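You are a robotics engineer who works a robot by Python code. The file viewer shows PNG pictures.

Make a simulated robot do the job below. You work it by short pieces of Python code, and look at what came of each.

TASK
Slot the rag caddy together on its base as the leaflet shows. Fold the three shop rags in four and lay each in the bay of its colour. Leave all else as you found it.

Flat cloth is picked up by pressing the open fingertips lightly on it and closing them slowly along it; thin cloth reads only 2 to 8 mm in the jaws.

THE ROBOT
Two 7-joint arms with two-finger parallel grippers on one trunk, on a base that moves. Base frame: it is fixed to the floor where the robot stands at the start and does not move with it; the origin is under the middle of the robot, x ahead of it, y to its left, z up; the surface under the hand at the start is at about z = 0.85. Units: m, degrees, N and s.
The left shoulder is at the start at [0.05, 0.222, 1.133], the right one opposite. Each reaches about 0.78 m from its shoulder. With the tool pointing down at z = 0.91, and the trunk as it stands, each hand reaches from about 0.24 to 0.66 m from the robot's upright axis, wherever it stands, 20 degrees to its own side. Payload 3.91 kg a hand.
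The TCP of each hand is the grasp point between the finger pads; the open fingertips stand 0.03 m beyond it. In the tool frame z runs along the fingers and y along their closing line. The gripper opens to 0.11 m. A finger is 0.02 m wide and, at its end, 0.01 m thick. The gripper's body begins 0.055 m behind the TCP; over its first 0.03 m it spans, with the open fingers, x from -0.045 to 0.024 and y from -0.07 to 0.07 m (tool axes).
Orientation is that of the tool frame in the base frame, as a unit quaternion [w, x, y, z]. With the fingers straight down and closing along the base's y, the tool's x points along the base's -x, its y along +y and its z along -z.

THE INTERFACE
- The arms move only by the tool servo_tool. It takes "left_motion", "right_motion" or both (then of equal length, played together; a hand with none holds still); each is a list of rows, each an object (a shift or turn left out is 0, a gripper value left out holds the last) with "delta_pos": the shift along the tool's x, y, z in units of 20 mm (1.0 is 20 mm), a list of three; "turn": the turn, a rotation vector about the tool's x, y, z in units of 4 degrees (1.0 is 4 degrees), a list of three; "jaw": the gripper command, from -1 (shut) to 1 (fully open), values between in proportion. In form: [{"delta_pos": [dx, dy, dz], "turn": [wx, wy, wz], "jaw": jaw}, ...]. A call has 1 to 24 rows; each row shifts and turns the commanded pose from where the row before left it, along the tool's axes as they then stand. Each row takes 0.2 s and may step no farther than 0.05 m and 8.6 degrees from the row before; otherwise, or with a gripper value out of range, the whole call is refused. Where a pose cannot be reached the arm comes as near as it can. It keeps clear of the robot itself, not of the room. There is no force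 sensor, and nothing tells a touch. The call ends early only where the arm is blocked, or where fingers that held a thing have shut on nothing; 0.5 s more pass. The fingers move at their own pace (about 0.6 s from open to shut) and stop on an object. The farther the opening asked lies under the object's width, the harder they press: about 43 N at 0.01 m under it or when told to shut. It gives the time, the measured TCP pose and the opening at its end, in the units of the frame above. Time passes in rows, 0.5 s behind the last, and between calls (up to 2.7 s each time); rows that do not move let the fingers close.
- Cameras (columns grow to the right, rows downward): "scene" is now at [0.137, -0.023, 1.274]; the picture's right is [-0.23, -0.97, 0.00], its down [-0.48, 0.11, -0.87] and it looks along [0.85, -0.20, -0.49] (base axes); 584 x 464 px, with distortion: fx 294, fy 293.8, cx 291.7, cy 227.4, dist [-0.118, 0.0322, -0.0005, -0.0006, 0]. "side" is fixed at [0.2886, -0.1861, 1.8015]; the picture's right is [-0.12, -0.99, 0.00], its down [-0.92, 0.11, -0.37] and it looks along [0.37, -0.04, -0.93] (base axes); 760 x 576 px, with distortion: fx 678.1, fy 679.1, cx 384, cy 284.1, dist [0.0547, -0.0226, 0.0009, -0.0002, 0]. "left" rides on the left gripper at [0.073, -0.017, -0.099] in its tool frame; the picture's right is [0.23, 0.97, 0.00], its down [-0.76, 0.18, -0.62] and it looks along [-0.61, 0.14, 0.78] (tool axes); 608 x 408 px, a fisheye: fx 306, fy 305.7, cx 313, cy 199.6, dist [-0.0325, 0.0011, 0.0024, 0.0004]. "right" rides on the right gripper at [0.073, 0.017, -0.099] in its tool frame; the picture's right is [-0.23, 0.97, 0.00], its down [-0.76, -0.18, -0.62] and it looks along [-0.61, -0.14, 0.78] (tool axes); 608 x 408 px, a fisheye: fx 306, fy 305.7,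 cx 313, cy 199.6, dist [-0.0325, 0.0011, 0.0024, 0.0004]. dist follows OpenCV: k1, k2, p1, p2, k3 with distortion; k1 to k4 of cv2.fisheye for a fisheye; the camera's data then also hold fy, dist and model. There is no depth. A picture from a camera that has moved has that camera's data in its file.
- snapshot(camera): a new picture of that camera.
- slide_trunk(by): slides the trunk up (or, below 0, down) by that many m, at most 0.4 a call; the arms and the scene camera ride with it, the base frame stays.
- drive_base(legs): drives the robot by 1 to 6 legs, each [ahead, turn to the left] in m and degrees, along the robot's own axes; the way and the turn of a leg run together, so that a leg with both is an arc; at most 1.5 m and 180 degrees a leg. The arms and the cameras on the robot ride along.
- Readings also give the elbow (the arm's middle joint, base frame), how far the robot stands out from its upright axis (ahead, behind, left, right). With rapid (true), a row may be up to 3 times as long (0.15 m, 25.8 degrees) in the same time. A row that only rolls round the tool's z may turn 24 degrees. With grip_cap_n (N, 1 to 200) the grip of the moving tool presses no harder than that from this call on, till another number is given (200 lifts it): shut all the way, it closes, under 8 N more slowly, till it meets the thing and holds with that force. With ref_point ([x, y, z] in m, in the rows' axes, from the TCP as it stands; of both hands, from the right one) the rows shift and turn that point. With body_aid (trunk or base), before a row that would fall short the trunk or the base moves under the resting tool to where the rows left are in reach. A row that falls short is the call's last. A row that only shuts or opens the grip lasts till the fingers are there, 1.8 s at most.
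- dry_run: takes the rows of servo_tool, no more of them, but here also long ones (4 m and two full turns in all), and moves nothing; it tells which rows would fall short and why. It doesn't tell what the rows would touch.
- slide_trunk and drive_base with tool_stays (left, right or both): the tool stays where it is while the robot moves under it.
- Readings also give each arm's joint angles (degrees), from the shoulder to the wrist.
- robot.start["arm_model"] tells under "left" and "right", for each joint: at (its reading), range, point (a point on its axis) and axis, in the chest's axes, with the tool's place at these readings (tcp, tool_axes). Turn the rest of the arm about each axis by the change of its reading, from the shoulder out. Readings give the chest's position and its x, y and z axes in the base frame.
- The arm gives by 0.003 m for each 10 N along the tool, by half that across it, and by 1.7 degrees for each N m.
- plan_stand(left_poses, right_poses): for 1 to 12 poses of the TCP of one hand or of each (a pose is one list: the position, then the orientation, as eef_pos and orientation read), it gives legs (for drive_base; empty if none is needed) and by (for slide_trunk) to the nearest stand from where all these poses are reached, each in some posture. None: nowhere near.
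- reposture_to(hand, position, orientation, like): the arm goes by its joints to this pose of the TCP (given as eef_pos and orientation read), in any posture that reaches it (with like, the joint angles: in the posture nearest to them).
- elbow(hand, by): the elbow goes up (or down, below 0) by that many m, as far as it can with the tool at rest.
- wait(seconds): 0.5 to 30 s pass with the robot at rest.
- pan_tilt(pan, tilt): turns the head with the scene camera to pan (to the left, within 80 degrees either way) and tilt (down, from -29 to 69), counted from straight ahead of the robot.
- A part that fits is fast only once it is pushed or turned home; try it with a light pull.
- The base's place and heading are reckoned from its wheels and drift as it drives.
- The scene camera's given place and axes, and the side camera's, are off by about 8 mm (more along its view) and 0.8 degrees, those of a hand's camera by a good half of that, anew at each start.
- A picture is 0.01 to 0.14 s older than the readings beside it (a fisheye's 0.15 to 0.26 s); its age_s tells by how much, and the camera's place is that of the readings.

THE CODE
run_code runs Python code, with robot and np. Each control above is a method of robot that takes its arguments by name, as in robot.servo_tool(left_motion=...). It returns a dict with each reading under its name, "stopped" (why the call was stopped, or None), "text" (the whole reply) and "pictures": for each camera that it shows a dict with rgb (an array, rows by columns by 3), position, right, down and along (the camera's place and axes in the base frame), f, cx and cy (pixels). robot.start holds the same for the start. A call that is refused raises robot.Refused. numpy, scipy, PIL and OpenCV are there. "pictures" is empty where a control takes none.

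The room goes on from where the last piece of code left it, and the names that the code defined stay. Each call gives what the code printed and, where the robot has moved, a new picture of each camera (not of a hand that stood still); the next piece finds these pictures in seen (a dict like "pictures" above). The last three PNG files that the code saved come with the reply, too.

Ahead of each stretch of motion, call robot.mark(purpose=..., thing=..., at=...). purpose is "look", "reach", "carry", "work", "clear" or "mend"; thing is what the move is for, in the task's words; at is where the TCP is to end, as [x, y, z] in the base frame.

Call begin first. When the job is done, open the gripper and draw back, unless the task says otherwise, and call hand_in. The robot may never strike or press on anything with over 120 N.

Request:
begin()

```text
The code runs in /workdir/runs/start0.
t: 0.0
left_eef_pos: [0.4654, 0.0177, 1.035]
left_orientation: [0.0, -0.001, 1.0, 0.0]
left_gripper_width: 0.1101
left_joint angles: [99.5, 13.8, -85.8, 80.8, -81.9, 97.8, -112.1]
left_elbow: [0.339, 0.274, 1.183]
right_eef_pos: [0.3558, -0.3865, 1.0767]
right_orientation: [0.0, 0.001, 1.0, 0.0]
right_gripper_width: 0.1101
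right_joint angles: [-8.0, 114.3, 17.8, 109.2, -64.4, 90.0, -155.1]
right_elbow: [0.087, -0.491, 1.258]
trunk travel left (down, up): [-0.375, 0.107]
robot x, y, heading: [-0.004, -0.0013, 0.1]
stands out: [0.51, 0.29, 0.34, 0.56]
chest position: [-0.0, 0.0, 1.1334]
chest axes: [[1.0, 0.0, 0.0], [0.0, 1.0, 0.0], [0.0, 0.0, 1.0]]
head pan, tilt: [-13.4, 29.6]
at 0 s; pictures: scene, right, left, side
```

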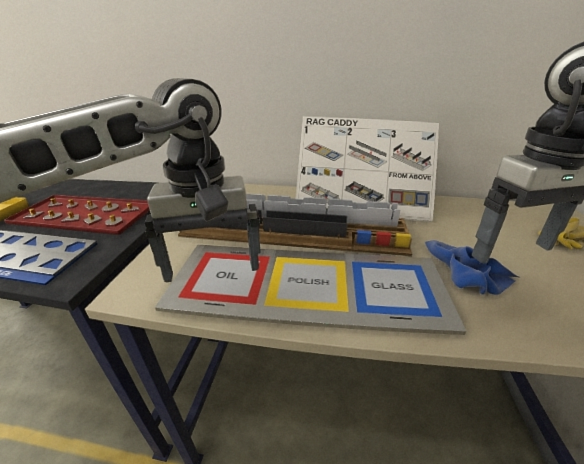

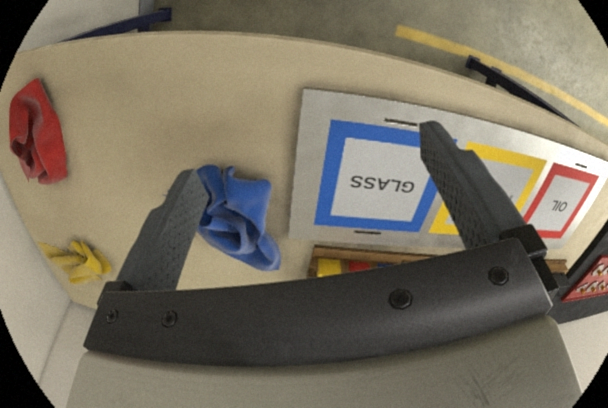

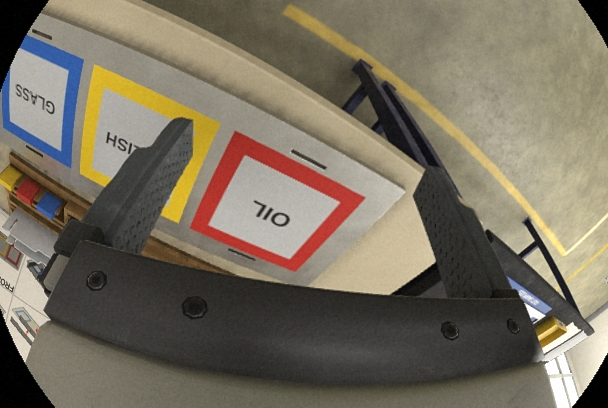

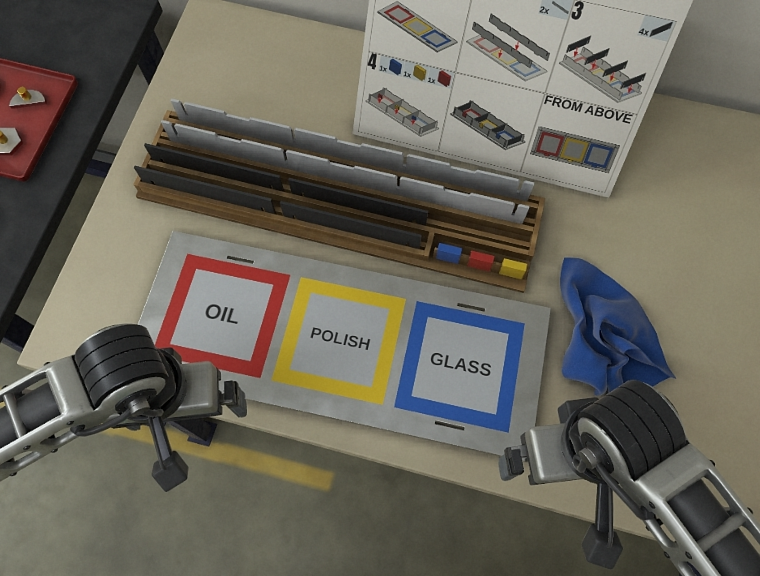

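```python
from PIL import Image
import cv2, json
S=robot.start
print(S.keys())
for k,p in S['pictures'].items():
    print(k,{a:(b if a!='rgb' else b.shape) for a,b in p.items()})
print(S['arm_model'])
def crop(img,box,s,name):
    x0,y0,x1,y1=box
    c=img[y0:y1,x0:x1]
    c=cv2.resize(c,None,fx=s,fy=s,interpolation=cv2.INTER_CUBIC)
    Image.fromarray(c).save(name)
side=robot.snapshot(camera='side')
print(side.keys())
sp=side['pictures']['side']
crop(sp['rgb'],(340,0,700,210),4,'a.png')
crop(sp['rgb'],(120,80,570,310),3,'b.png')
crop(S['pictures']['scene']['rgb'],(280,105,450,260),7,'c.png')
```

```text
dict_keys(['stopped', 'text', 't', 'left_eef_pos', 'left_orientation', 'left_gripper_width', 'left_joint angles', 'left_elbow', 'right_eef_pos', 'right_orientation', 'right_gripper_width', 'right_joint angles', 'right_elbow', 'trunk travel left (down, up)', 'robot x, y, heading', 'stands out', 'chest position', 'chest axes', 'head pan, tilt', 'pictures', 'arm_model'])
scene {'position': array([ 0.137, -0.023,  1.274]), 'right': array([-0.2311, -0.9729,  0.    ]), 'down': array([-0.4802,  0.1141, -0.8697]), 'along': array([ 0.8461, -0.201 , -0.4936]), 'f': 294.0, 'cx': 291.7, 'cy': 227.4, 'fy': 293.8, 'dist': array([-0.118 ,  0.0322, -0.0005, -0.0006,  0.    ]), 'model': 'radial', 'age_s': 0.023, 'rgb': (464, 584, 3)}
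right {'position': array([ 0.2826, -0.3695,  1.1756]), 'right': array([0.2268, 0.9739, 0.0015]), 'down': array([ 0.7621, -0.1784,  0.6225]), 'along': array([ 0.6065, -0.1402, -0.7826]), 'f': 306.0, 'cx': 313.0, 'cy': 199.6, 'fy': 305.7, 'dist': array([-0.0325,  0.0011,  0.0024,  0.0004]), 'model': 'fisheye', 'age_s': 0.194, 'rgb': (408, 608, 3)}
left {'position': array([ 3.9210e-01, -2.0000e-04,  1.1336e+00]), 'right': array([-0.23  ,  0.9732,  0.0011]), 'down': array([0.7619, 0.1793, 0.6224]), 'along': array([ 0.6055,  0.1441, -0.7828]), 'f': 306.0, 'cx': 313.0, 'cy': 199.6, 'fy': 305.7, 'dist': array([-0.0325,  0.0011,  0.0024,  0.0004]), 'model': 'fisheye', 'age_s': 0.217, 'rgb': (408, 608, 3)}
side {'position': array([ 0.2886, -0.1861,  1.8015]), 'right': array([-0.1169, -0.9931,  0.    ]), 'down': array([-0.9224,  0.1086, -0.3706]), 'along': array([ 0.3681, -0.0433, -0.9288]), 'f': 678.1, 'cx': 384.0, 'cy': 284.1, 'fy': 679.1, 'dist': array([ 0.0547, -0.0226,  0.0009, -0.0002,  0.    ]), 'model': 'radial', 'age_s': 0.03, 'rgb': (576, 760, 3)}
{'left': {'at': [99.48, 13.84, -85.82, 80.77, -81.87, 97.79, -112.13], 'range': [[-66.0, 170.0], [-23.0, 147.0], [-147.0, 147.0], [2.0, 144.0], [-164.0, 164.0], [-115.0, 115.0], [-172.0, 172.0]], 'point': [[0.05, 0.1578, 0.0], [0.05, 0.2222, 0.0], [0.1355, 0.2436, 0.0143], [0.3395, 0.2741, 0.0498], [0.3921, 0.1974, 0.0651], [0.4654, 0.0177, 0.0916], [0.4654, 0.0177, 0.0366]], 'axis': [[0.0, -1.0, 0.0], [-0.1646, 0.0, 0.9864], [-0.9577, -0.2393, -0.1599], [0.1814, -0.0708, -0.9809], [-0.3741, 0.9175, -0.1354], [0.926, 0.3776, -0.0001], [0.0002, -0.0001, 1.0]], 'slides': [False, False, False, False, False, False, False], 'tcp': [0.4654, 0.0177, -0.0984], 'tool_axes': [[-1.0, -0.001, 0.0002], [-0.001, 1.0, 0.0001], [-0.0002, 0.0001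, -1.0]]}, 'right': {'at': [-7.97, 114.32, 17.79, 109.23, -64.36, 90.03, -155.14], 'range': [[-66.0, 170.0], [-23.0, 147.0], [-147.0, 147.0], [2.0, 144.0], [-164.0, 164.0], [-115.0, 115.0], [-172.0, 172.0]], 'point': [[0.05, -0.1578, 0.0], [0.05, -0.2222, 0.0], [0.0551, -0.3036, 0.0364], [0.0866, -0.4909, 0.1243], [0.1779, -0.4687, 0.133], [0.3557, -0.3866, 0.1333], [0.3557, -0.3866, 0.0783]], 'axis': [[0.0, -1.0, 0.0], [-0.9903, 0.0, 0.1387], [0.0571, -0.9112, 0.4079], [-0.1823, 0.3922, 0.9017], [0.908, 0.419, 0.0013], [-0.419, 0.908, 0.0003], [0.0006, 0.0006, -1.0]], 'slides': [False, False, False, False, False, False, False], 'tcp': [0.3558, -0.3865, -0.0567], 'tool_axes': [[-1.0, 0.0016, -0.0006], [0.0016, 1.0, 0.0006], [0.0006, 0.0006, -1.0]]}}
dict_keys(['stopped', 'text', 'taken', 'pictures'])
at 0 s; pictures: a.png, b.png, c.png
```

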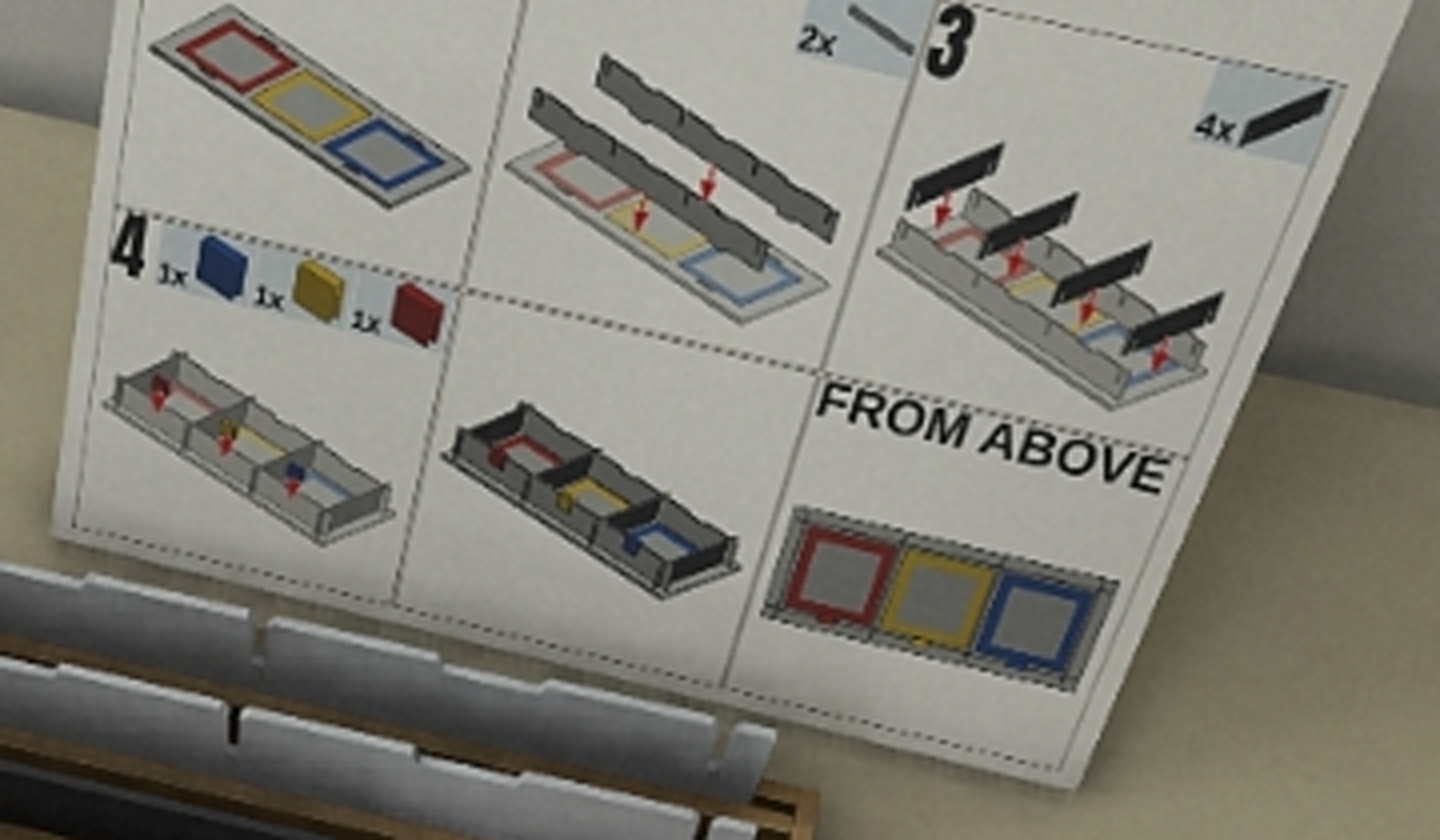

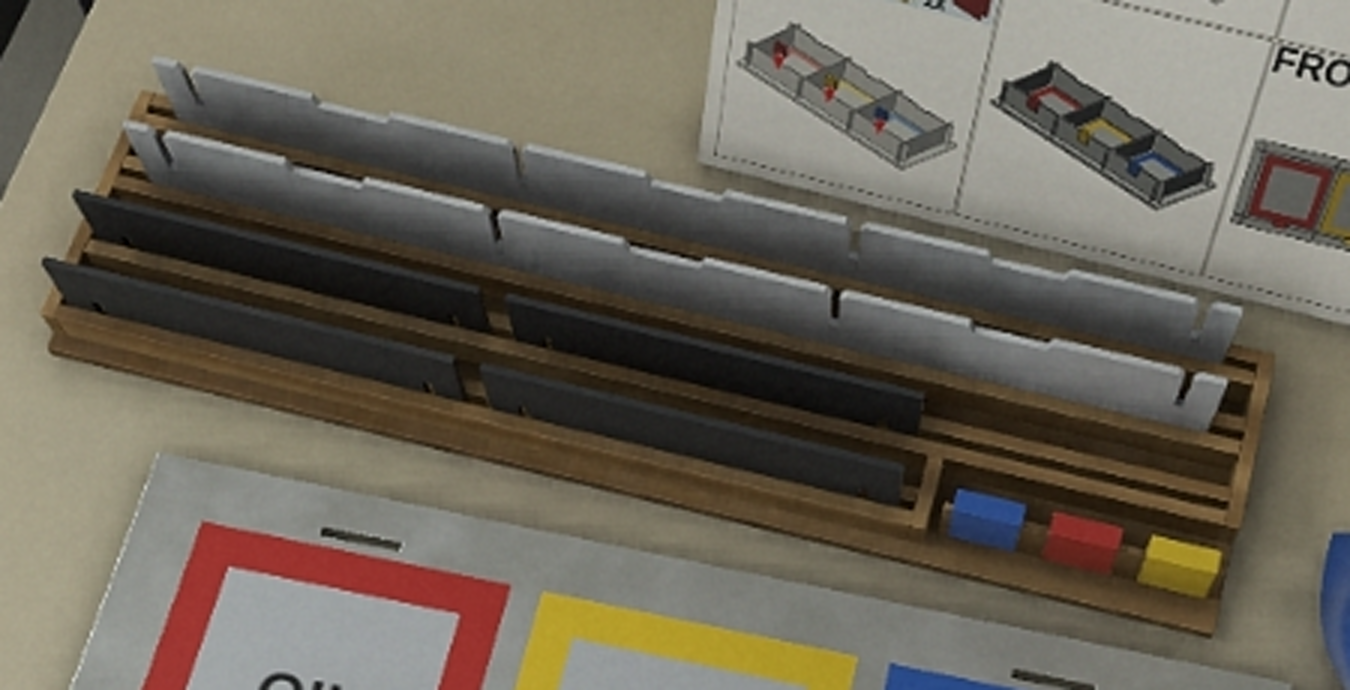

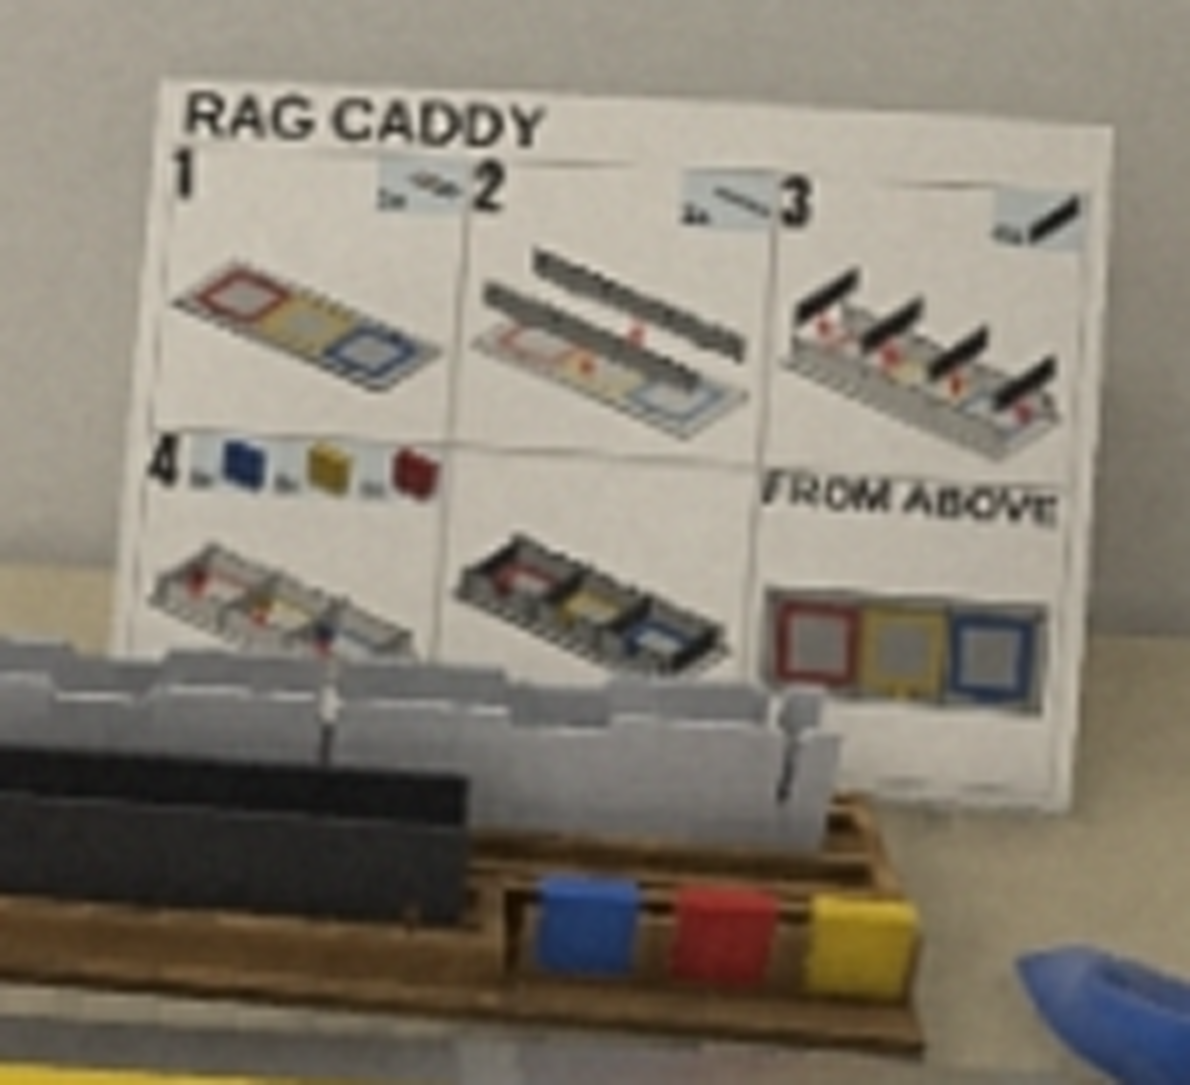

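```python
import time
from scipy.spatial.transform import Rotation as Rot
from scipy.optimize import least_squares
def Rcam(p): return np.array([p['right'],p['down'],p['along']],float)
def orth(R):
    u,s,vt=np.linalg.svd(R); return u@vt
def Kmat(p): return np.array([[p['f'],0,p['cx']],[0,p['fy'],p['cy']],[0,0,1.]])
def proj(p,X):
    X=np.atleast_2d(np.array(X,float))
    Xc=(X-p['position'])@orth(Rcam(p)).T
    d=np.array(p['dist'],float)
    if p['model']=='fisheye':
        r=np.hypot(Xc[:,0],Xc[:,1]); th=np.arctan2(r,Xc[:,2])
        thd=th*(1+d[0]*th**2+d[1]*th**4+d[2]*th**6+d[3]*th**8)
        s=thd/np.maximum(r,1e-12)
        x=Xc[:,0]*s;y=Xc[:,1]*s
    else:
        a=Xc[:,0]/Xc[:,2];b=Xc[:,1]/Xc[:,2];r2=a*a+b*b
        k=1+d[0]*r2+d[1]*r2**2+d[4]*r2**3
        x=a*k+2*d[2]*a*b+d[3]*(r2+2*a*a); y=b*k+d[2]*(r2+2*b*b)+2*d[3]*a*b
    return np.stack([x*p['f']+p['cx'],y*p['fy']+p['cy']],1)
def rays(p,uv):
    uv=np.atleast_2d(np.array(uv,float))
    d=np.array(p['dist'],float)
    x=(uv[:,0]-p['cx'])/p['f'];y=(uv[:,1]-p['cy'])/p['fy']
    if p['model']=='fisheye':
        thd=np.hypot(x,y);th=thd.copy()
        for i in range(20):
            th=thd/(1+d[0]*th**2+d[1]*th**4+d[2]*th**6+d[3]*th**8)
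        s=np.sin(th)/np.maximum(thd,1e-12)
        v=np.stack([x*s,y*s,np.cos(th)],1)
    else:
        a=x.copy();b=y.copy()
        for i in range(30):
            r2=a*a+b*b;k=1+d[0]*r2+d[1]*r2**2+d[4]*r2**3
            a=(x-2*d[2]*a*b-d[3]*(r2+2*a*a))/k; b=(y-d[2]*(r2+2*b*b)-2*d[3]*a*b)/k
        v=np.stack([a,b,np.ones_like(a)],1); v/=np.linalg.norm(v,axis=1)[:,None]
    return v@orth(Rcam(p))
def onz(p,uv,z):
    v=rays(p,uv); t=(z-p['position'][2])/v[:,2]
    return p['position']+v*t[:,None]
def tri(obs):
    A=np.zeros((3,3));b=np.zeros(3)
    for p,uv in obs:
        v=rays(p,uv)[0];M=np.eye(3)-np.outer(v,v);A+=M;b+=M@p['position']
    X=np.linalg.solve(A,b)
    return X,[np.round(proj(p,X)[0]-uv,1) for p,uv in obs]
def snap(cam,n=1):
    ps=[robot.snapshot(camera=cam)['pictures'][cam] for i in range(n)]
    p=dict(ps[-1]); p['rgb']=np.mean([q['rgb'].astype(np.float32) for q in ps],0).round().astype(np.uint8)
    return p
def zoom(p,box,s,name,grid=None,pts=None,gain=1.0,gamma=1.0,lines=None):
    img=p['rgb'] if isinstance(p,dict) else p
    x0,y0,x1,y1=box
    x0=max(0,x0);y0=max(0,y0)
    c=img[y0:y1,x0:x1].astype(np.float32)
    c=np.clip((c/255)**gamma*gain*255,0,255).astype(np.uint8)
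    c=np.ascontiguousarray(cv2.resize(c,None,fx=s,fy=s,interpolation=cv2.INTER_CUBIC))
    f=lambda u,v:(int(round((u-x0+.5)*s-.5)),int(round((v-y0+.5)*s-.5)))
    if grid:
        for u in range((x0//grid+1)*grid,x1,grid):
            a=f(u,y0)[0]; cv2.line(c,(a,0),(a,8),(0,255,0),1); cv2.putText(c,str(u),(a+2,20),0,0.4,(0,255,0),1)
        for v in range((y0//grid+1)*grid,y1,grid):
            a=f(x0,v)[1]; cv2.line(c,(0,a),(8,a),(0,255,0),1); cv2.putText(c,str(v),(10,a+4),0,0.4,(0,255,0),1)
    if pts is not None:
        for u,v in pts: cv2.drawMarker(c,f(u,v),(255,0,255),cv2.MARKER_CROSS,9,1)
    if lines is not None:
        for L in lines:
            cv2.polylines(c,[np.array([f(u,v) for u,v in L],np.int32)],False,(0,255,0),1,cv2.LINE_AA)
    if name: Image.fromarray(c).save(name)
    return c
t0=time.time()
P0={c:snap(c,8) for c in ['side','scene','left','right']}
print(time.time()-t0)
print(robot.snapshot(camera='side')['text'])
zoom(P0['side'],(360,70,500,150),10,'a.png')
zoom(P0['side'],(440,85,630,195),8,'b.png')
zoom(P0['side'],(450,0,660,110),7,'c.png')
```

```text
12.57860803604126
taken
at 0 s; pictures: a.png, b.png, c.png
```

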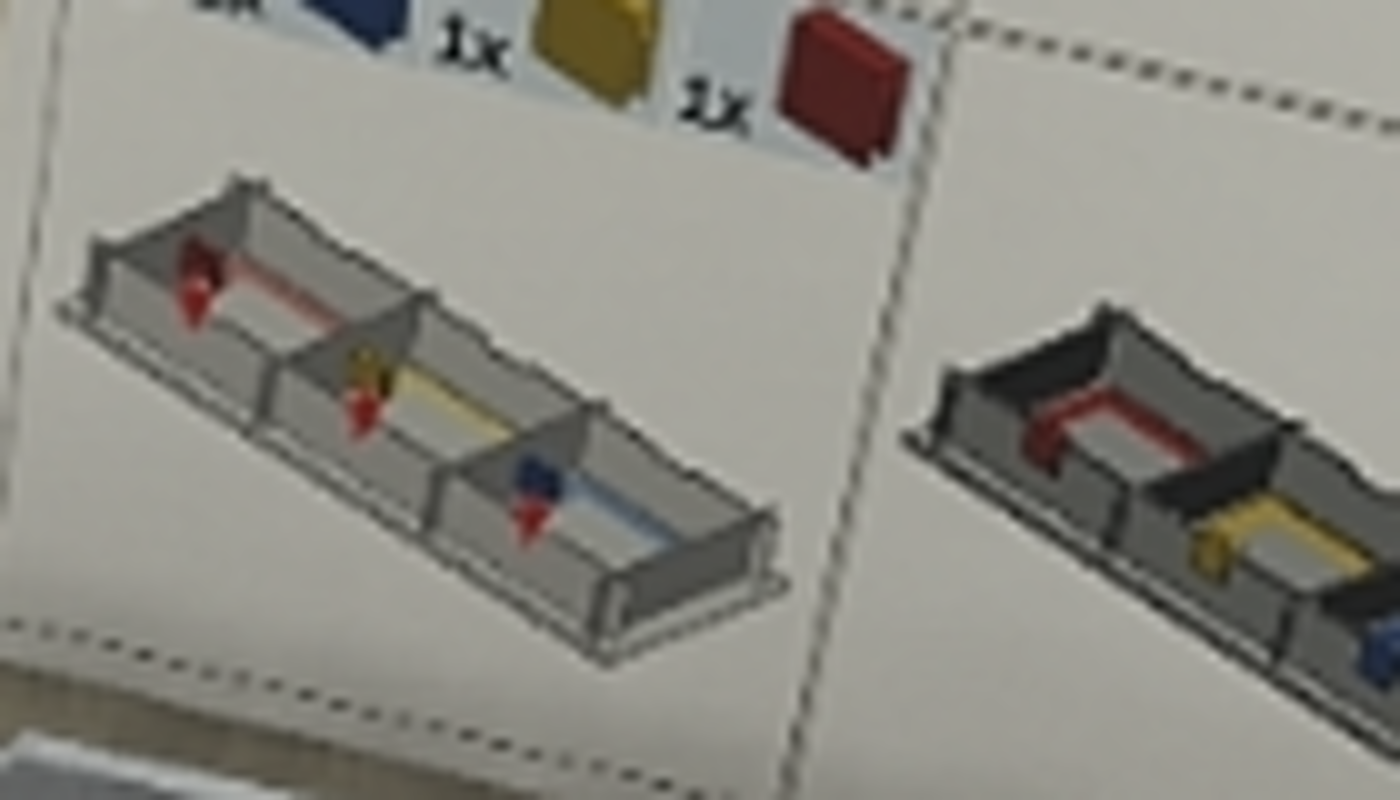

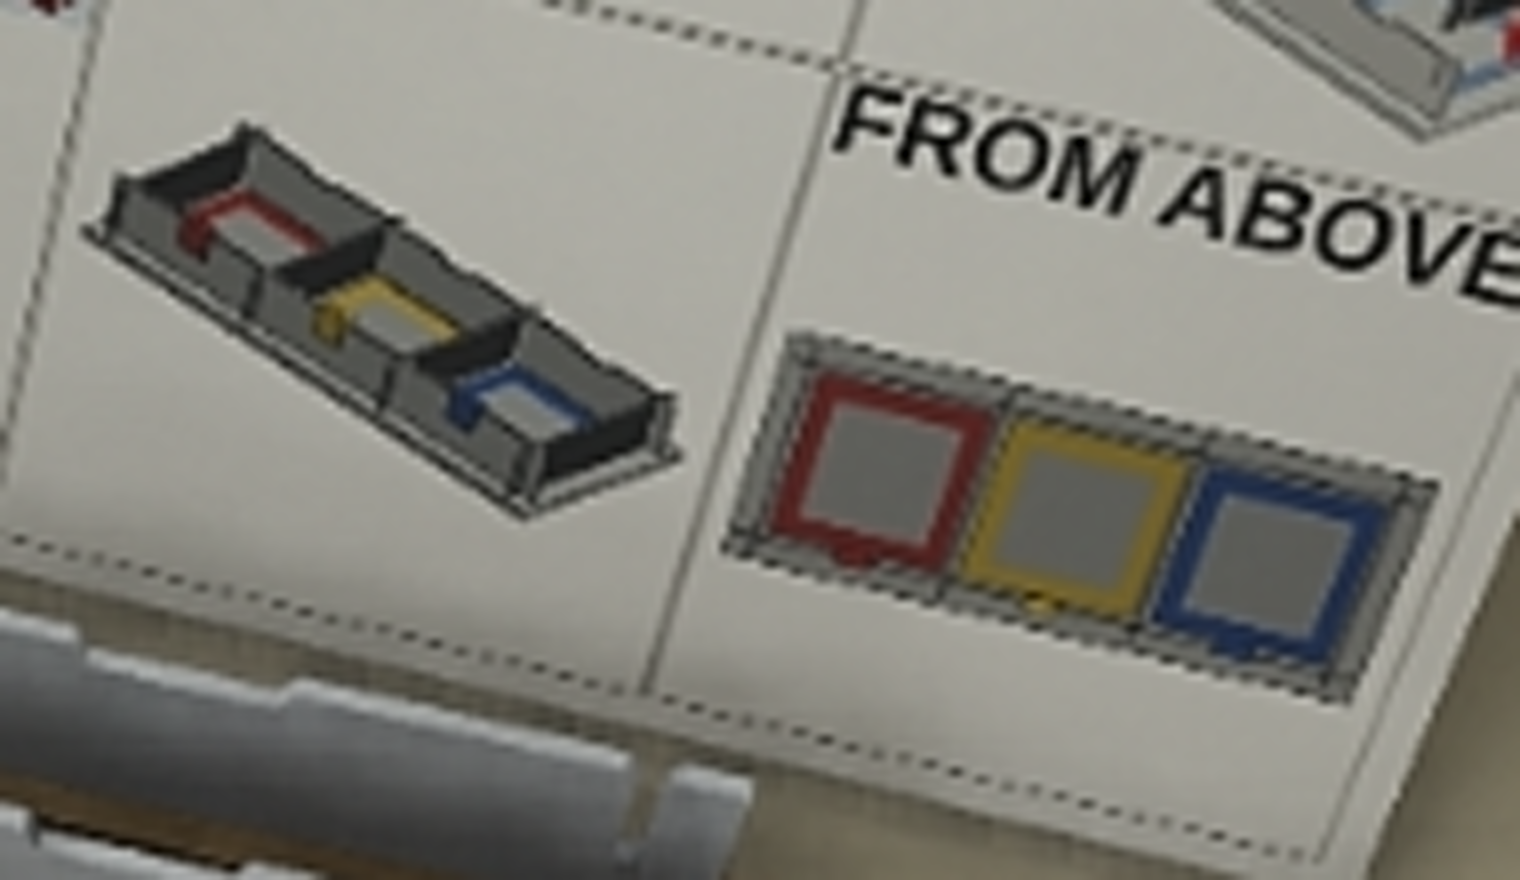

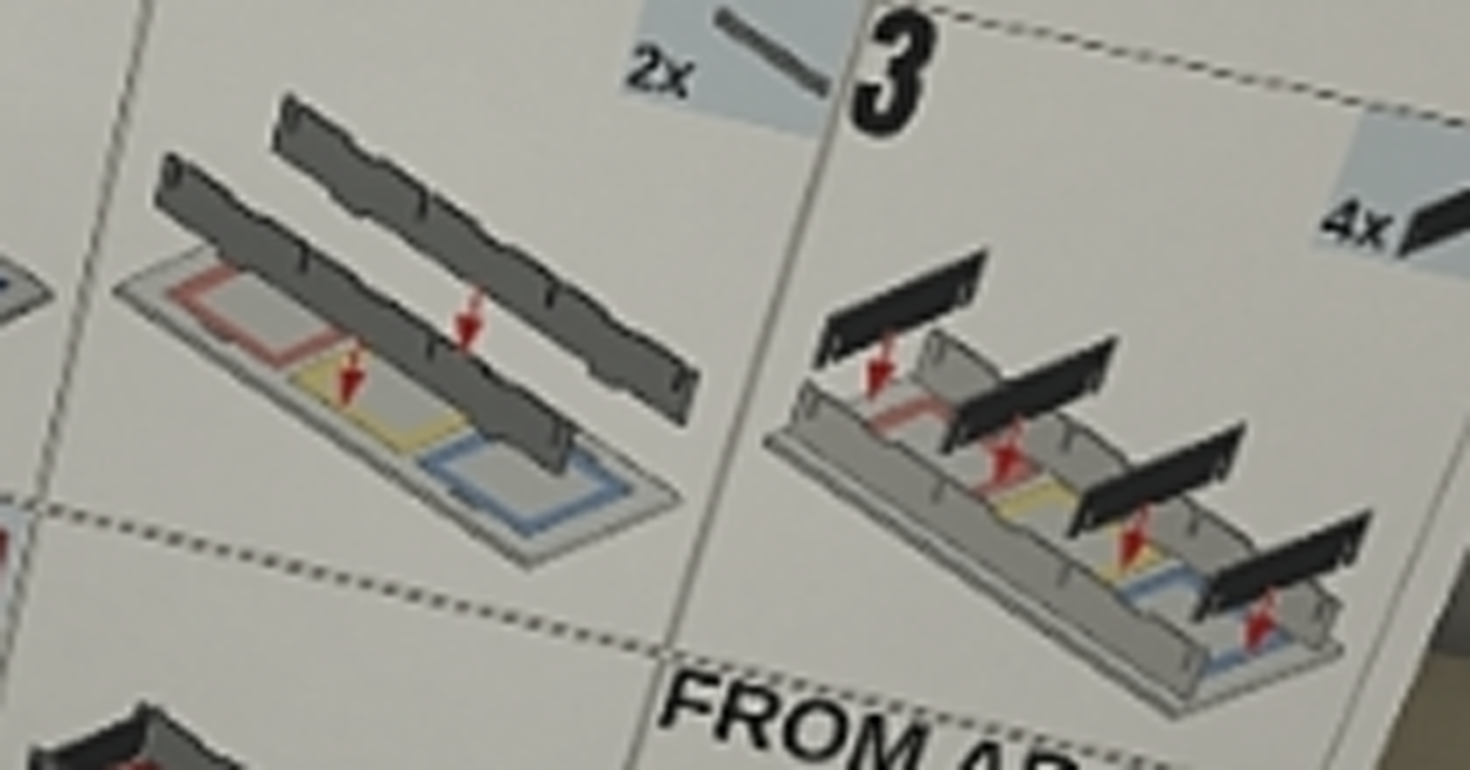

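```python
zoom(P0['side'],(130,215,570,470),3,'a.png',grid=20)
zoom(P0['scene'],(140,180,480,345),4,'b.png',grid=20)
zoom(P0['right'],(270,70,608,290),4,'c.png',grid=20)
```

```text
at 0 s; pictures: a.png, b.png, c.png
```

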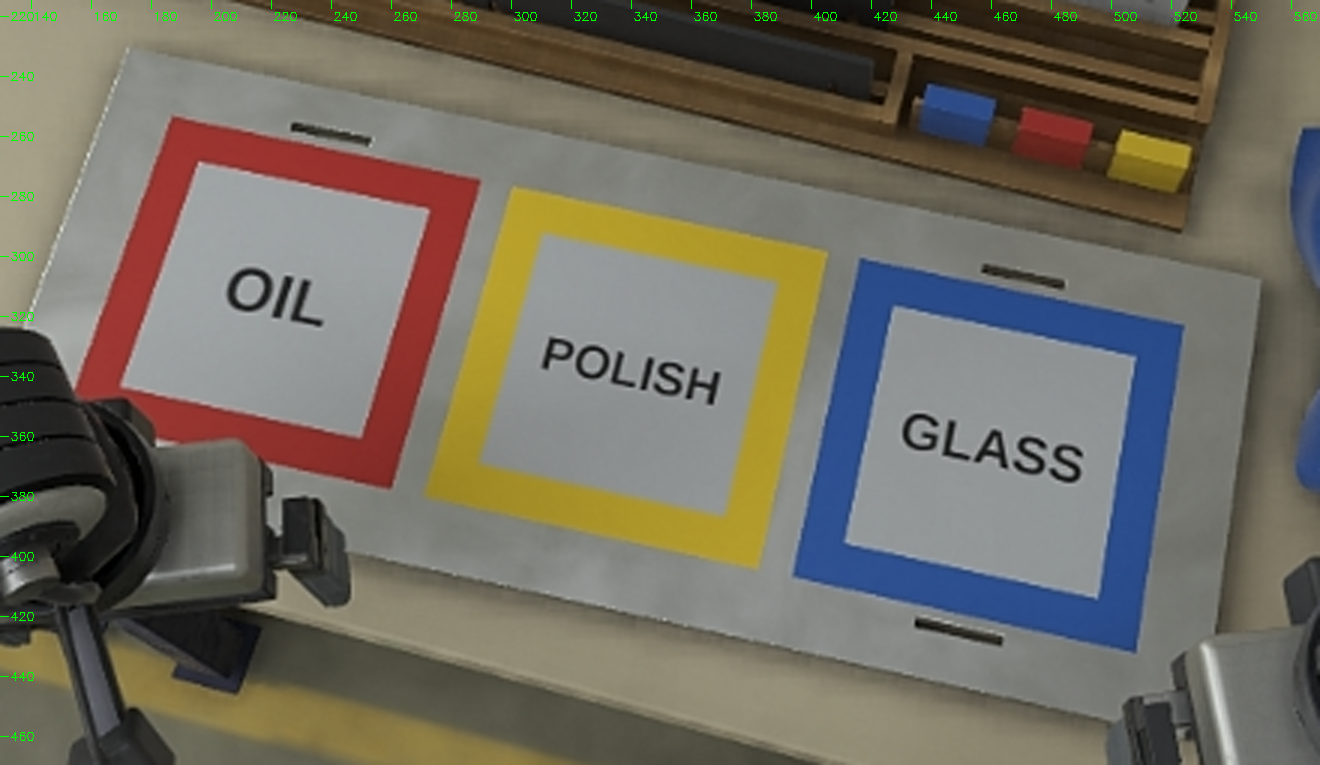

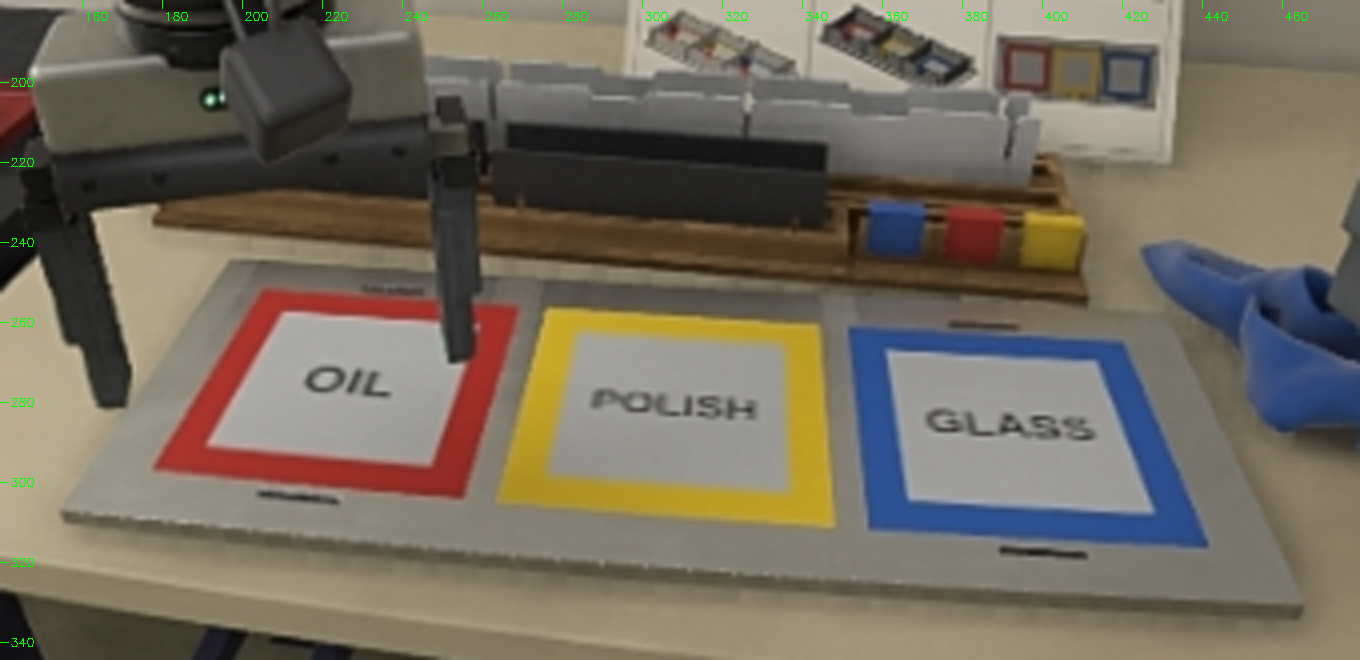

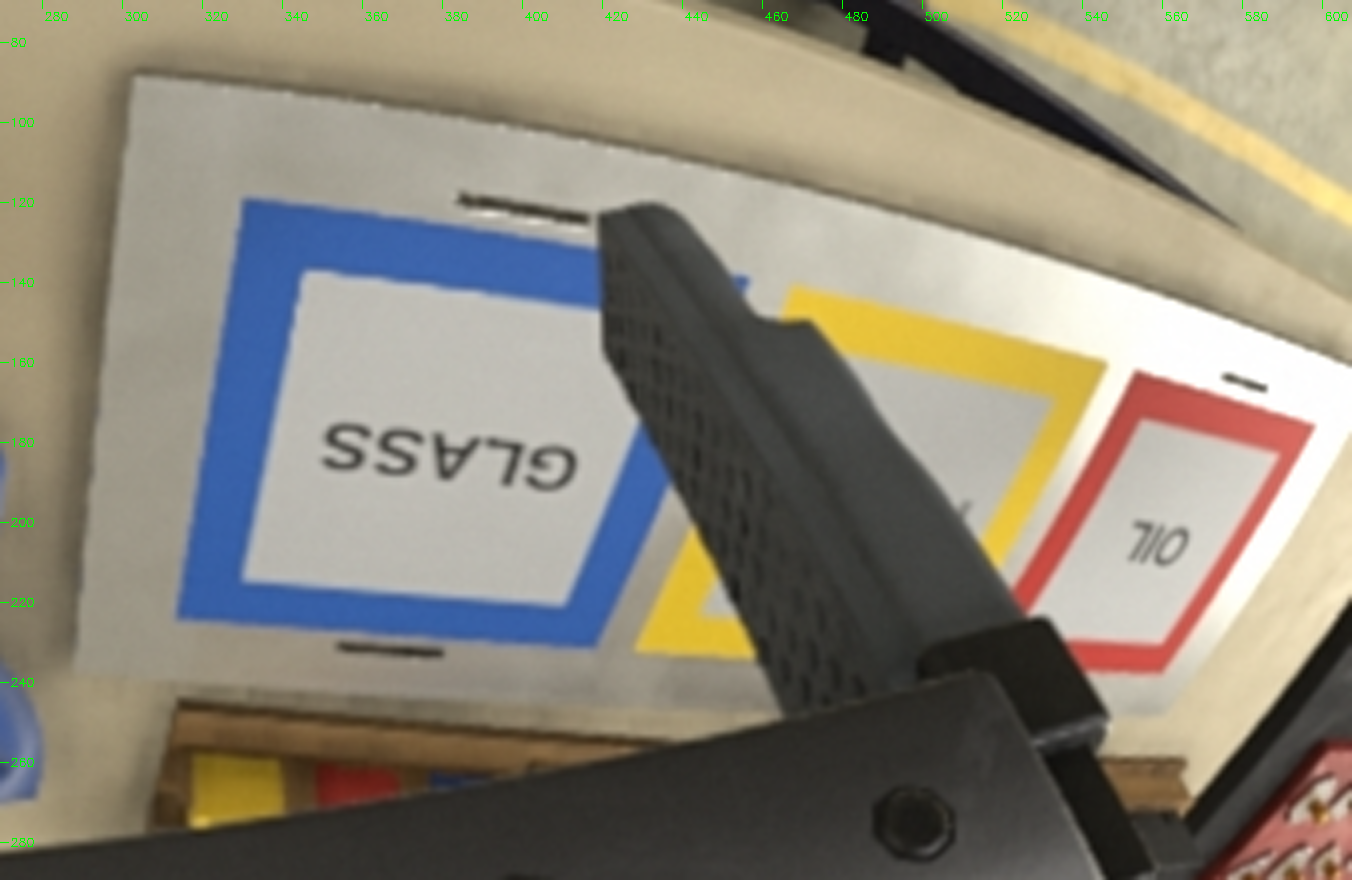

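```python
def Z(box,s,*pts): return [np.array([box[0]+(u+.5)/s-.5,box[1]+(v+.5)/s-.5]) for u,v in pts]
sb=(130,215);cb=(140,180);rb=(270,70)
# far-left, far-right, near-right, near-left
sd={'B':Z(sb,3,(861,258),(1185,325),(1137,653),(793,576)),'Y':Z(sb,3,(513,186),(829,252),(758,570),(425,496)),'R':Z(sb,3,(172,116),(481,180),(391,489))}
sc={'B':Z(cb,4,(848,326),(1125,342),(1209,547),(868,529)),'Y':Z(cb,4,(545,308),(820,324),(835,527),(497,502)),'R':Z(cb,4,(263,289),(518,306),(464,498),(153,469))}
for k in 'RYB':
    for a,b in zip(sd[k],sc[k]):
        X,e=tri([(P0['side'],a),(P0['scene'],b)]);print(k,X.round(4),e, onz(P0['side'],a,0.858).round(4))
rr=Z(rb,4,(597,648),(177,619),(243,198))
for a,b,c in zip(sd['B'],sc['B'],rr):
    X,e=tri([(P0['side'],a),(P0['scene'],b),(P0['right'],c)]);print(X.round(4),e,onz(P0['right'],c,0.858).round(4))
for uv in Z(sb,3,(291,127),(371,141),(982,268),(1065,284),(916,622),(1003,640),(128,46),(1262,278)): print(onz(P0['side'],uv,0.858).round(4))
zoom(P0['left'],(0,20,420,300),3,'a.png',grid=20)
```

```text
R [0.7304 0.0476 0.8909] [array([3.4, 0.3]), array([-2.1, -0.3])] [[0.7475 0.0611 0.858 ]]
R [ 0.6792 -0.097   0.8908] [array([1.6, 0.4]), array([-1. , -0.2])] [[ 0.6942 -0.0914  0.858 ]]
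R [ 0.5311 -0.0472  0.8944] [array([1.8, 0.4]), array([-1.3, -0.3])] [[ 0.5416 -0.0391  0.858 ]]
Y [ 0.6746 -0.1118  0.8902] [array([1.5, 0.4]), array([-0.9, -0.2])] [[ 0.6891 -0.1071  0.858 ]]
Y [ 0.6232 -0.2581  0.8902] [array([0.6, 0.3]), array([-0.4, -0.1])] [[ 0.6356 -0.2598  0.858 ]]
Y [ 0.4758 -0.2061  0.8922] [array([0.2, 0.1]), array([-0.2, -0.1])] [[ 0.4831 -0.2066  0.858 ]]
Y [ 0.5264 -0.0618  0.8931] [array([1.6, 0.4]), array([-1.2, -0.3])] [[ 0.5364 -0.0548  0.858 ]]
B [ 0.6186 -0.273   0.8895] [array([0.6, 0.3]), array([-0.4, -0.1])] [[ 0.6306 -0.2751  0.858 ]]
B [ 0.5686 -0.4198  0.8874] [array([0.2, 0.1]), array([-0.1, -0. ])] [[ 0.5778 -0.4271  0.858 ]]
B [ 0.4223 -0.3673  0.8883] [array([-1. , -0.9]), array([1. , 0.4])] [[ 0.4254 -0.3745  0.858 ]]
B [ 0.4719 -0.221   0.8908] [array([-0.2, -0.1]), array([0.1, 0. ])] [[ 0.4784 -0.2225  0.858 ]]
[ 0.6264 -0.2798  0.8705] [array([ 4. , -0.6]), array([0.1, 4.3]), array([4. , 5.3])] [[ 0.6266 -0.283   0.858 ]]
[ 0.572  -0.4286  0.8725] [array([3.8, 0.5]), array([0.8, 3.8]), array([4.7, 5.9])] [[ 0.5729 -0.4354  0.858 ]]
[ 0.4222 -0.375   0.8763] [array([3.1, 0. ]), array([2.7, 4.3]), array([6.8, 6.8])] [[ 0.4208 -0.3812  0.858 ]]
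[[0.7344 0.0019 0.858 ]]
[[ 0.722  -0.0378  0.858 ]]
[[ 0.6185 -0.3337  0.858 ]]
[[ 0.6055 -0.3728  0.858 ]]
[[ 0.4508 -0.2762  0.858 ]]
[[ 0.4381 -0.3146  0.858 ]]
[[0.7896 0.0829 0.858 ]]
[[ 0.5974 -0.4692  0.858 ]]
at 0 s; pictures: a.png
```

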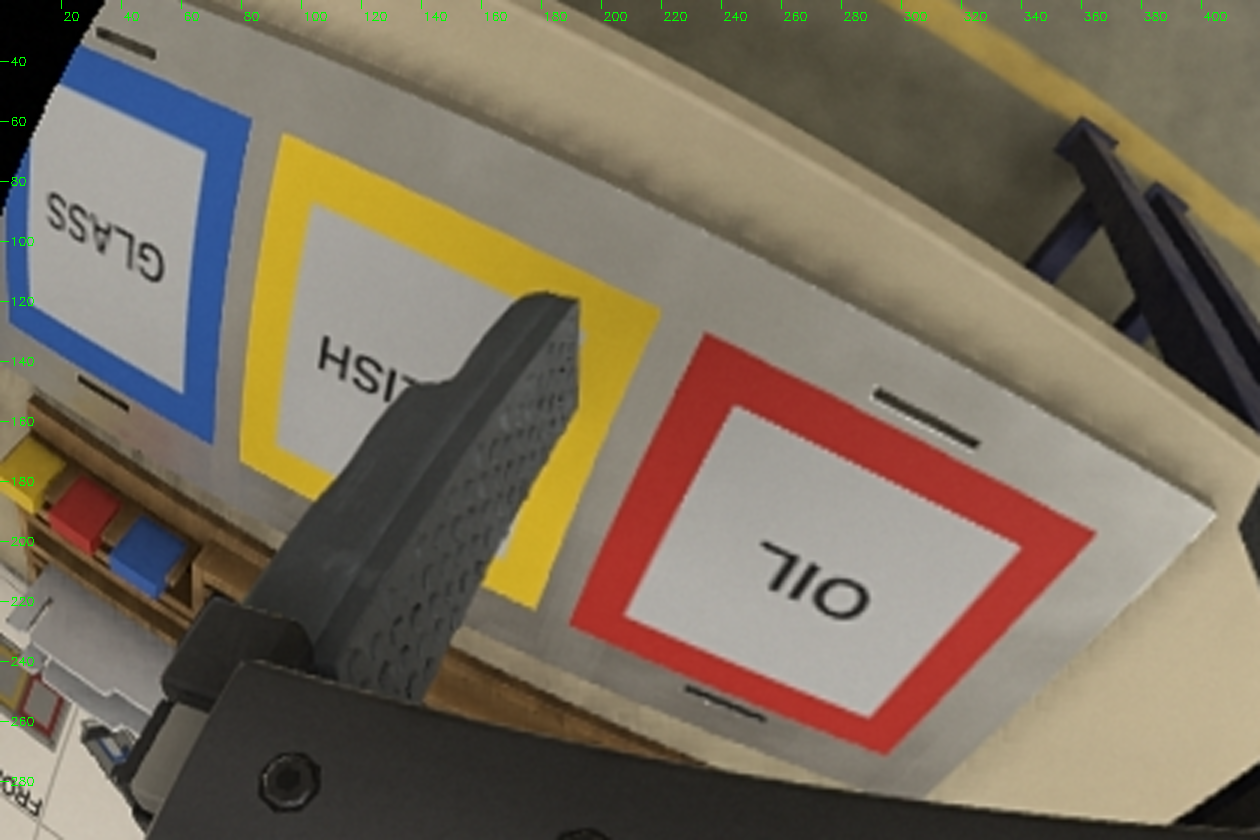

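```python
from scipy.ndimage import map_coordinates, gaussian_filter
CAL={c:np.zeros(6) for c in ['side','scene','left','right']}
def corr(p,c):
    q=dict(p);R=orth(Rcam(p))
    q['position']=np.array(p['position'])+R.T@c[3:6]
    R2=Rot.from_rotvec(c[:3]).as_matrix().T@R
    q['right'],q['down'],q['along']=R2
    return q
def cc(p): return corr(p,CAL[p['cam']])
for c in P0: P0[c]['cam']=c
_snap=snap
def snap(cam,n=1):
    p=_snap(cam,n);p['cam']=cam;return p
G=np.array([0.583,-0.187,0.862,np.radians(-19.2),0.177,0.080,0.061])
def B2W(L,g=None):
    g=G if g is None else g
    L=np.atleast_2d(np.array(L,float));a=g[3]
    U=np.array([-np.sin(a),np.cos(a),0]);V=np.array([np.cos(a),np.sin(a),0])
    return g[:3]+L[:,:1]*U+L[:,1:2]*V+L[:,2:3]*np.array([0,0,1.])
def W2B(X,g=None):
    g=G if g is None else g
    X=np.atleast_2d(np.array(X,float))-g[:3];a=g[3]
    U=np.array([-np.sin(a),np.cos(a),0]);V=np.array([np.cos(a),np.sin(a),0])
    return np.stack([X@U,X@V,X[:,2]],1)
KI={'R':1,'Y':0,'B':-1}
CS=[(1,1),(-1,1),(-1,-1),(1,-1)]
man=[]
for k in 'RYB':
    for i,a in enumerate(sd[k]): man.append(('side',k,i,a))
    for i,a in enumerate(sc[k]): man.append(('scene',k,i,a))
for i,a in enumerate(rr): man.append(('right','B',i,a))
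for k,i,uv in [('R',2,(1135,369)),('R',3,(1315,424)),('R',0,(1165,673)),('Y',2,(790,284)),('Y',3,(1108,360)),('Y',1,(636,652))]: man.append(('right',k,i,Z(rb,4,uv)[0]))
for k,i,uv in [('R',2,(706,332)),('R',3,(1097,533)),('R',0,(887,755)),('R',1,(569,623)),('Y',2,(283,132)),('Y',3,(661,311)),('Y',0,(537,610)),('Y',1,(239,459)),('B',3,(252,119)),('B',0,(213,445))]: man.append(('left',k,i,Z((0,20),3,uv)[0]))
cams=['side','scene','left','right']
SIG={'side':(0.008,0.005),'scene':(0.008,0.005),'left':(0.005,0.003),'right':(0.005,0.003)}
def prior(cal):
    r=[]
    for c in cams:
        s=SIG[c]; r+=list(cal[c][:3]/s[0])+list(cal[c][3:]/(s[1]*np.array([1,1,1.5])))
    return np.array(r)
def f(x):
    g=x[:7];cal={c:x[7+6*i:13+6*i] for i,c in enumerate(cams)}
    r=[]
    for c,k,i,uv in man:
        X=B2W([KI[k]*g[4]+CS[i][0]*g[5],CS[i][1]*g[5],0],g)
        r+=list((proj(corr(P0[c],cal[c]),X)[0]-uv)/0.4)
    return np.r_[r,prior(cal),(g[6]-0.76*g[5])*1000]
s=least_squares(f,np.r_[G,np.zeros(24)],x_scale=0.01)
G=s.x[:7]
for i,c in enumerate(cams): CAL[c]=s.x[7+6*i:13+6*i]; print(c,np.degrees(CAL[c][:3]).round(2),(CAL[c][3:]*1000).round(1))
print(G,np.degrees(G[3]),np.sqrt(np.mean(s.fun[:-25]**2))*0.4)
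print(np.sqrt(np.diag(np.linalg.inv(s.jac.T@s.jac)))[:7])

def chroma(img,k):
    f=img.astype(np.float32);R,Gc,B=f[...,0],f[...,1],f[...,2]
    return {'R':R-Gc,'Y':(R+Gc)/2-B,'B':B-R}[k]
def edge_obs(p,g=None,half=4.0,n=14,ks='RYB'):
    g=G if g is None else g
    q=cc(p);H,W=p['rgb'].shape[:2];out=[]
    lum=p['rgb'].astype(np.float32).mean(2)
    for k in ks:
        ch=chroma(p['rgb'],k)
        for io in (5,6):
            for e in range(4):
                a=np.array(CS[e],float);b=np.array(CS[(e+1)%4],float)
                for t in np.linspace(0.08,0.92,n):
                    w=a+(b-a)*t
                    L=np.array([KI[k]*g[4]+w[0]*g[io],w[1]*g[io],0]);d=np.r_[(b-a)/2,0]
                    no=np.r_[(a+b)/2,0]*(1 if io==5 else -1) # towards grey
                    uv=proj(q,B2W([L,L+d*1e-3,L+no*1e-3],g))
                    tg=uv[1]-uv[0];tg/=np.linalg.norm(tg);nn=np.array([-tg[1],tg[0]])
                    sc_=nn@(uv[2]-uv[0])
                    if sc_<0: nn=-nn
                    if abs(sc_)*12<4.0: continue
                    hf=min(half,abs(sc_)*9)
                    ss=np.linspace(-hf,hf,33)
                    pts=uv[0]+ss[:,None]*nn
                    if pts.min()<2 or pts[:,0].max()>W-3 or pts[:,1].max()>H-3: continue
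                    pr=np.mean([map_coordinates(ch,(pts+tg*o)[:,::-1].T,order=1) for o in(-1,0,1)],0)
                    lu=np.mean([map_coordinates(lum,(pts+tg*o)[:,::-1].T,order=1) for o in(-1,0,1)],0)
                    hi=pr[:4].mean();lo=pr[-4:].mean()
                    if hi-lo<45 or abs(lo)>35 or lu[-4:].mean()<95 or lu.min()<0.7*min(lu[0],lu[-1]): continue
                    m=(hi+lo)/2;j=np.where((pr[:-1]>=m)&(pr[1:]<m))[0]
                    if len(j)!=1: continue
                    j=j[0];s0=ss[j]+(ss[1]-ss[0])*(pr[j]-m)/(pr[j]-pr[j+1])
                    if abs(s0)>hf*0.6: continue
                    out.append((KI[k],io,w[0],w[1],*(uv[0]+s0*nn),*nn))
    return np.array(out)
VIEWS=[]
def edge_res(p,o,g,cal,bias=0):
    h=np.where(o[:,1]==5,g[5],g[6])
    L=np.stack([o[:,0]*g[4]+o[:,2]*h,o[:,3]*h,0*h],1)
    uv=proj(corr(p,cal),B2W(L,g))
    return ((uv-o[:,4:6])*o[:,6:8]).sum(1)+bias
def bundle(verbose=True):
    global G
    nv=len(VIEWS)
    def f(x):
        g=x[:7];cal={c:x[7+6*i:13+6*i] for i,c in enumerate(cams)};bias=dict(zip(cams,x[31:35]));pv=x[35:].reshape(nv,6)
        r=[]
        for (p,o),d in zip(VIEWS,pv):
            r.append(edge_res(p,o,g,cal[p['cam']]+d,bias[p['cam']])/0.4)
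        pp=[]
        for (p,o),d in zip(VIEWS,pv):
            s=p.get('sig',(0.001,0.0005)) if p['cam']!='side' else (1e-5,1e-5)
            pp+=list(d[:3]/s[0])+list(d[3:]/s[1])
        ex=[e(g,cal) for e in EXTRA]
        return np.concatenate(r+[prior(cal),pp,x[31:35]/0.3]+ex)
    x0=np.r_[G,np.concatenate([CAL[c] for c in cams]),np.zeros(4),np.zeros(6*nv)]
    s=least_squares(f,x0,x_scale=np.r_[np.full(31,0.01),np.ones(4),np.full(6*nv,0.001)],loss='soft_l1',f_scale=2.0)
    G=s.x[:7].copy()
    sd_=np.sqrt(np.diag(np.linalg.inv(s.jac.T@s.jac)))
    for i,c in enumerate(cams):
        CAL[c]=s.x[7+6*i:13+6*i].copy()
        if verbose: print(c,np.degrees(CAL[c][:3]).round(2),(CAL[c][3:]*1000).round(1),'sd',np.degrees(sd_[7+6*i:10+6*i]).round(2),(sd_[10+6*i:13+6*i]*1000).round(1),'bias',s.x[31+i].round(2))
    print('G',G.round(5),np.degrees(G[3]).round(3),'sd mm',(sd_[:7]*1000).round(2))
    for (p,o),d in zip(VIEWS,s.x[35:].reshape(nv,6)):
        p['d']=d.copy()
        if verbose: print(p['cam'],len(o),np.std(edge_res(p,o,G,CAL[p['cam']]+d)).round(2),np.degrees(d[:3]).round(2),(d[3:]*1000).round(1))
EXTRA=[]
for it in range(2):
    VIEWS=[(P0[c],edge_obs(P0[c])) for c in cams]
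    bundle(it==1)
```

```text
side [-0.24  0.28  0.04] [ 1.7 -0.6  2.1]
scene [-0.56 -0.26 -0.13] [  2.3   7.5 -11.7]
left [-0.68 -0.41  0.37] [-0.7 -0.2  2.8]
right [ 0.02  0.29 -0.25] [ 1.7  3.1 -2.4]
[ 0.57922596 -0.16347764  0.86637951 -0.33526848  0.17551311  0.07953173
  0.06044412] -19.209468818960662 0.24038262068154356
[0.00343955 0.0020784  0.00412439 0.00302302 0.00147134 0.00067351
 0.00112339]
G [ 0.57854 -0.16352  0.86901 -0.3366   0.17483  0.07941  0.05913] -19.286 sd mm [3.33 2.16 4.23 3.53 1.48 0.68 0.51]
side [-0.35  0.3   0.12] [ 1.8 -2.4  1.6] sd [0.14 0.11 0.19] [2.3 3.1 5.1] bias -0.01
scene [-0.39 -0.26 -0.07] [  3.2   7.6 -11.4] sd [0.24 0.19 0.12] [2.4 3.2 3.2] bias -0.05
left [-0.71 -0.48  0.42] [-0.7  0.6  1.7] sd [0.08 0.14 0.17] [2.3 2.1 3.2] bias -0.03
right [-0.41  0.46 -0.28] [ 1.9  1.1 -1.9] sd [0.12 0.16 0.16] [2.6 2.1 3. ] bias -0.14
G [ 0.57847 -0.1635   0.86915 -0.3366   0.17478  0.07939  0.05909] -19.286 sd mm [3.34 2.16 4.22 3.54 1.48 0.68 0.51]
side 319 0.05 [-0.  0.  0.] [ 0. -0.  0.]
scene 240 0.04 [-0.01 -0.   -0.  ] [ 0.   0.1 -0. ]
left 268 0.07 [-0.02 -0.01  0.01] [-0.  0.  0.]
right 202 0.11 [-0.01  0.01 -0.01] [ 0.1  0.  -0. ]
at 0 s; pictures: none, as the robot has not moved
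```

```python
zoom(P0['side'],(125,90,325,230),7,'a.png',grid=10,gamma=0.7)
zoom(P0['side'],(370,150,560,300),7,'b.png',grid=10,gamma=0.7)
zoom(P0['scene'],(245,185,425,262),8,'c.png',grid=10,gamma=0.7)
```

```text
at 0 s; pictures: a.png, b.png, c.png
```

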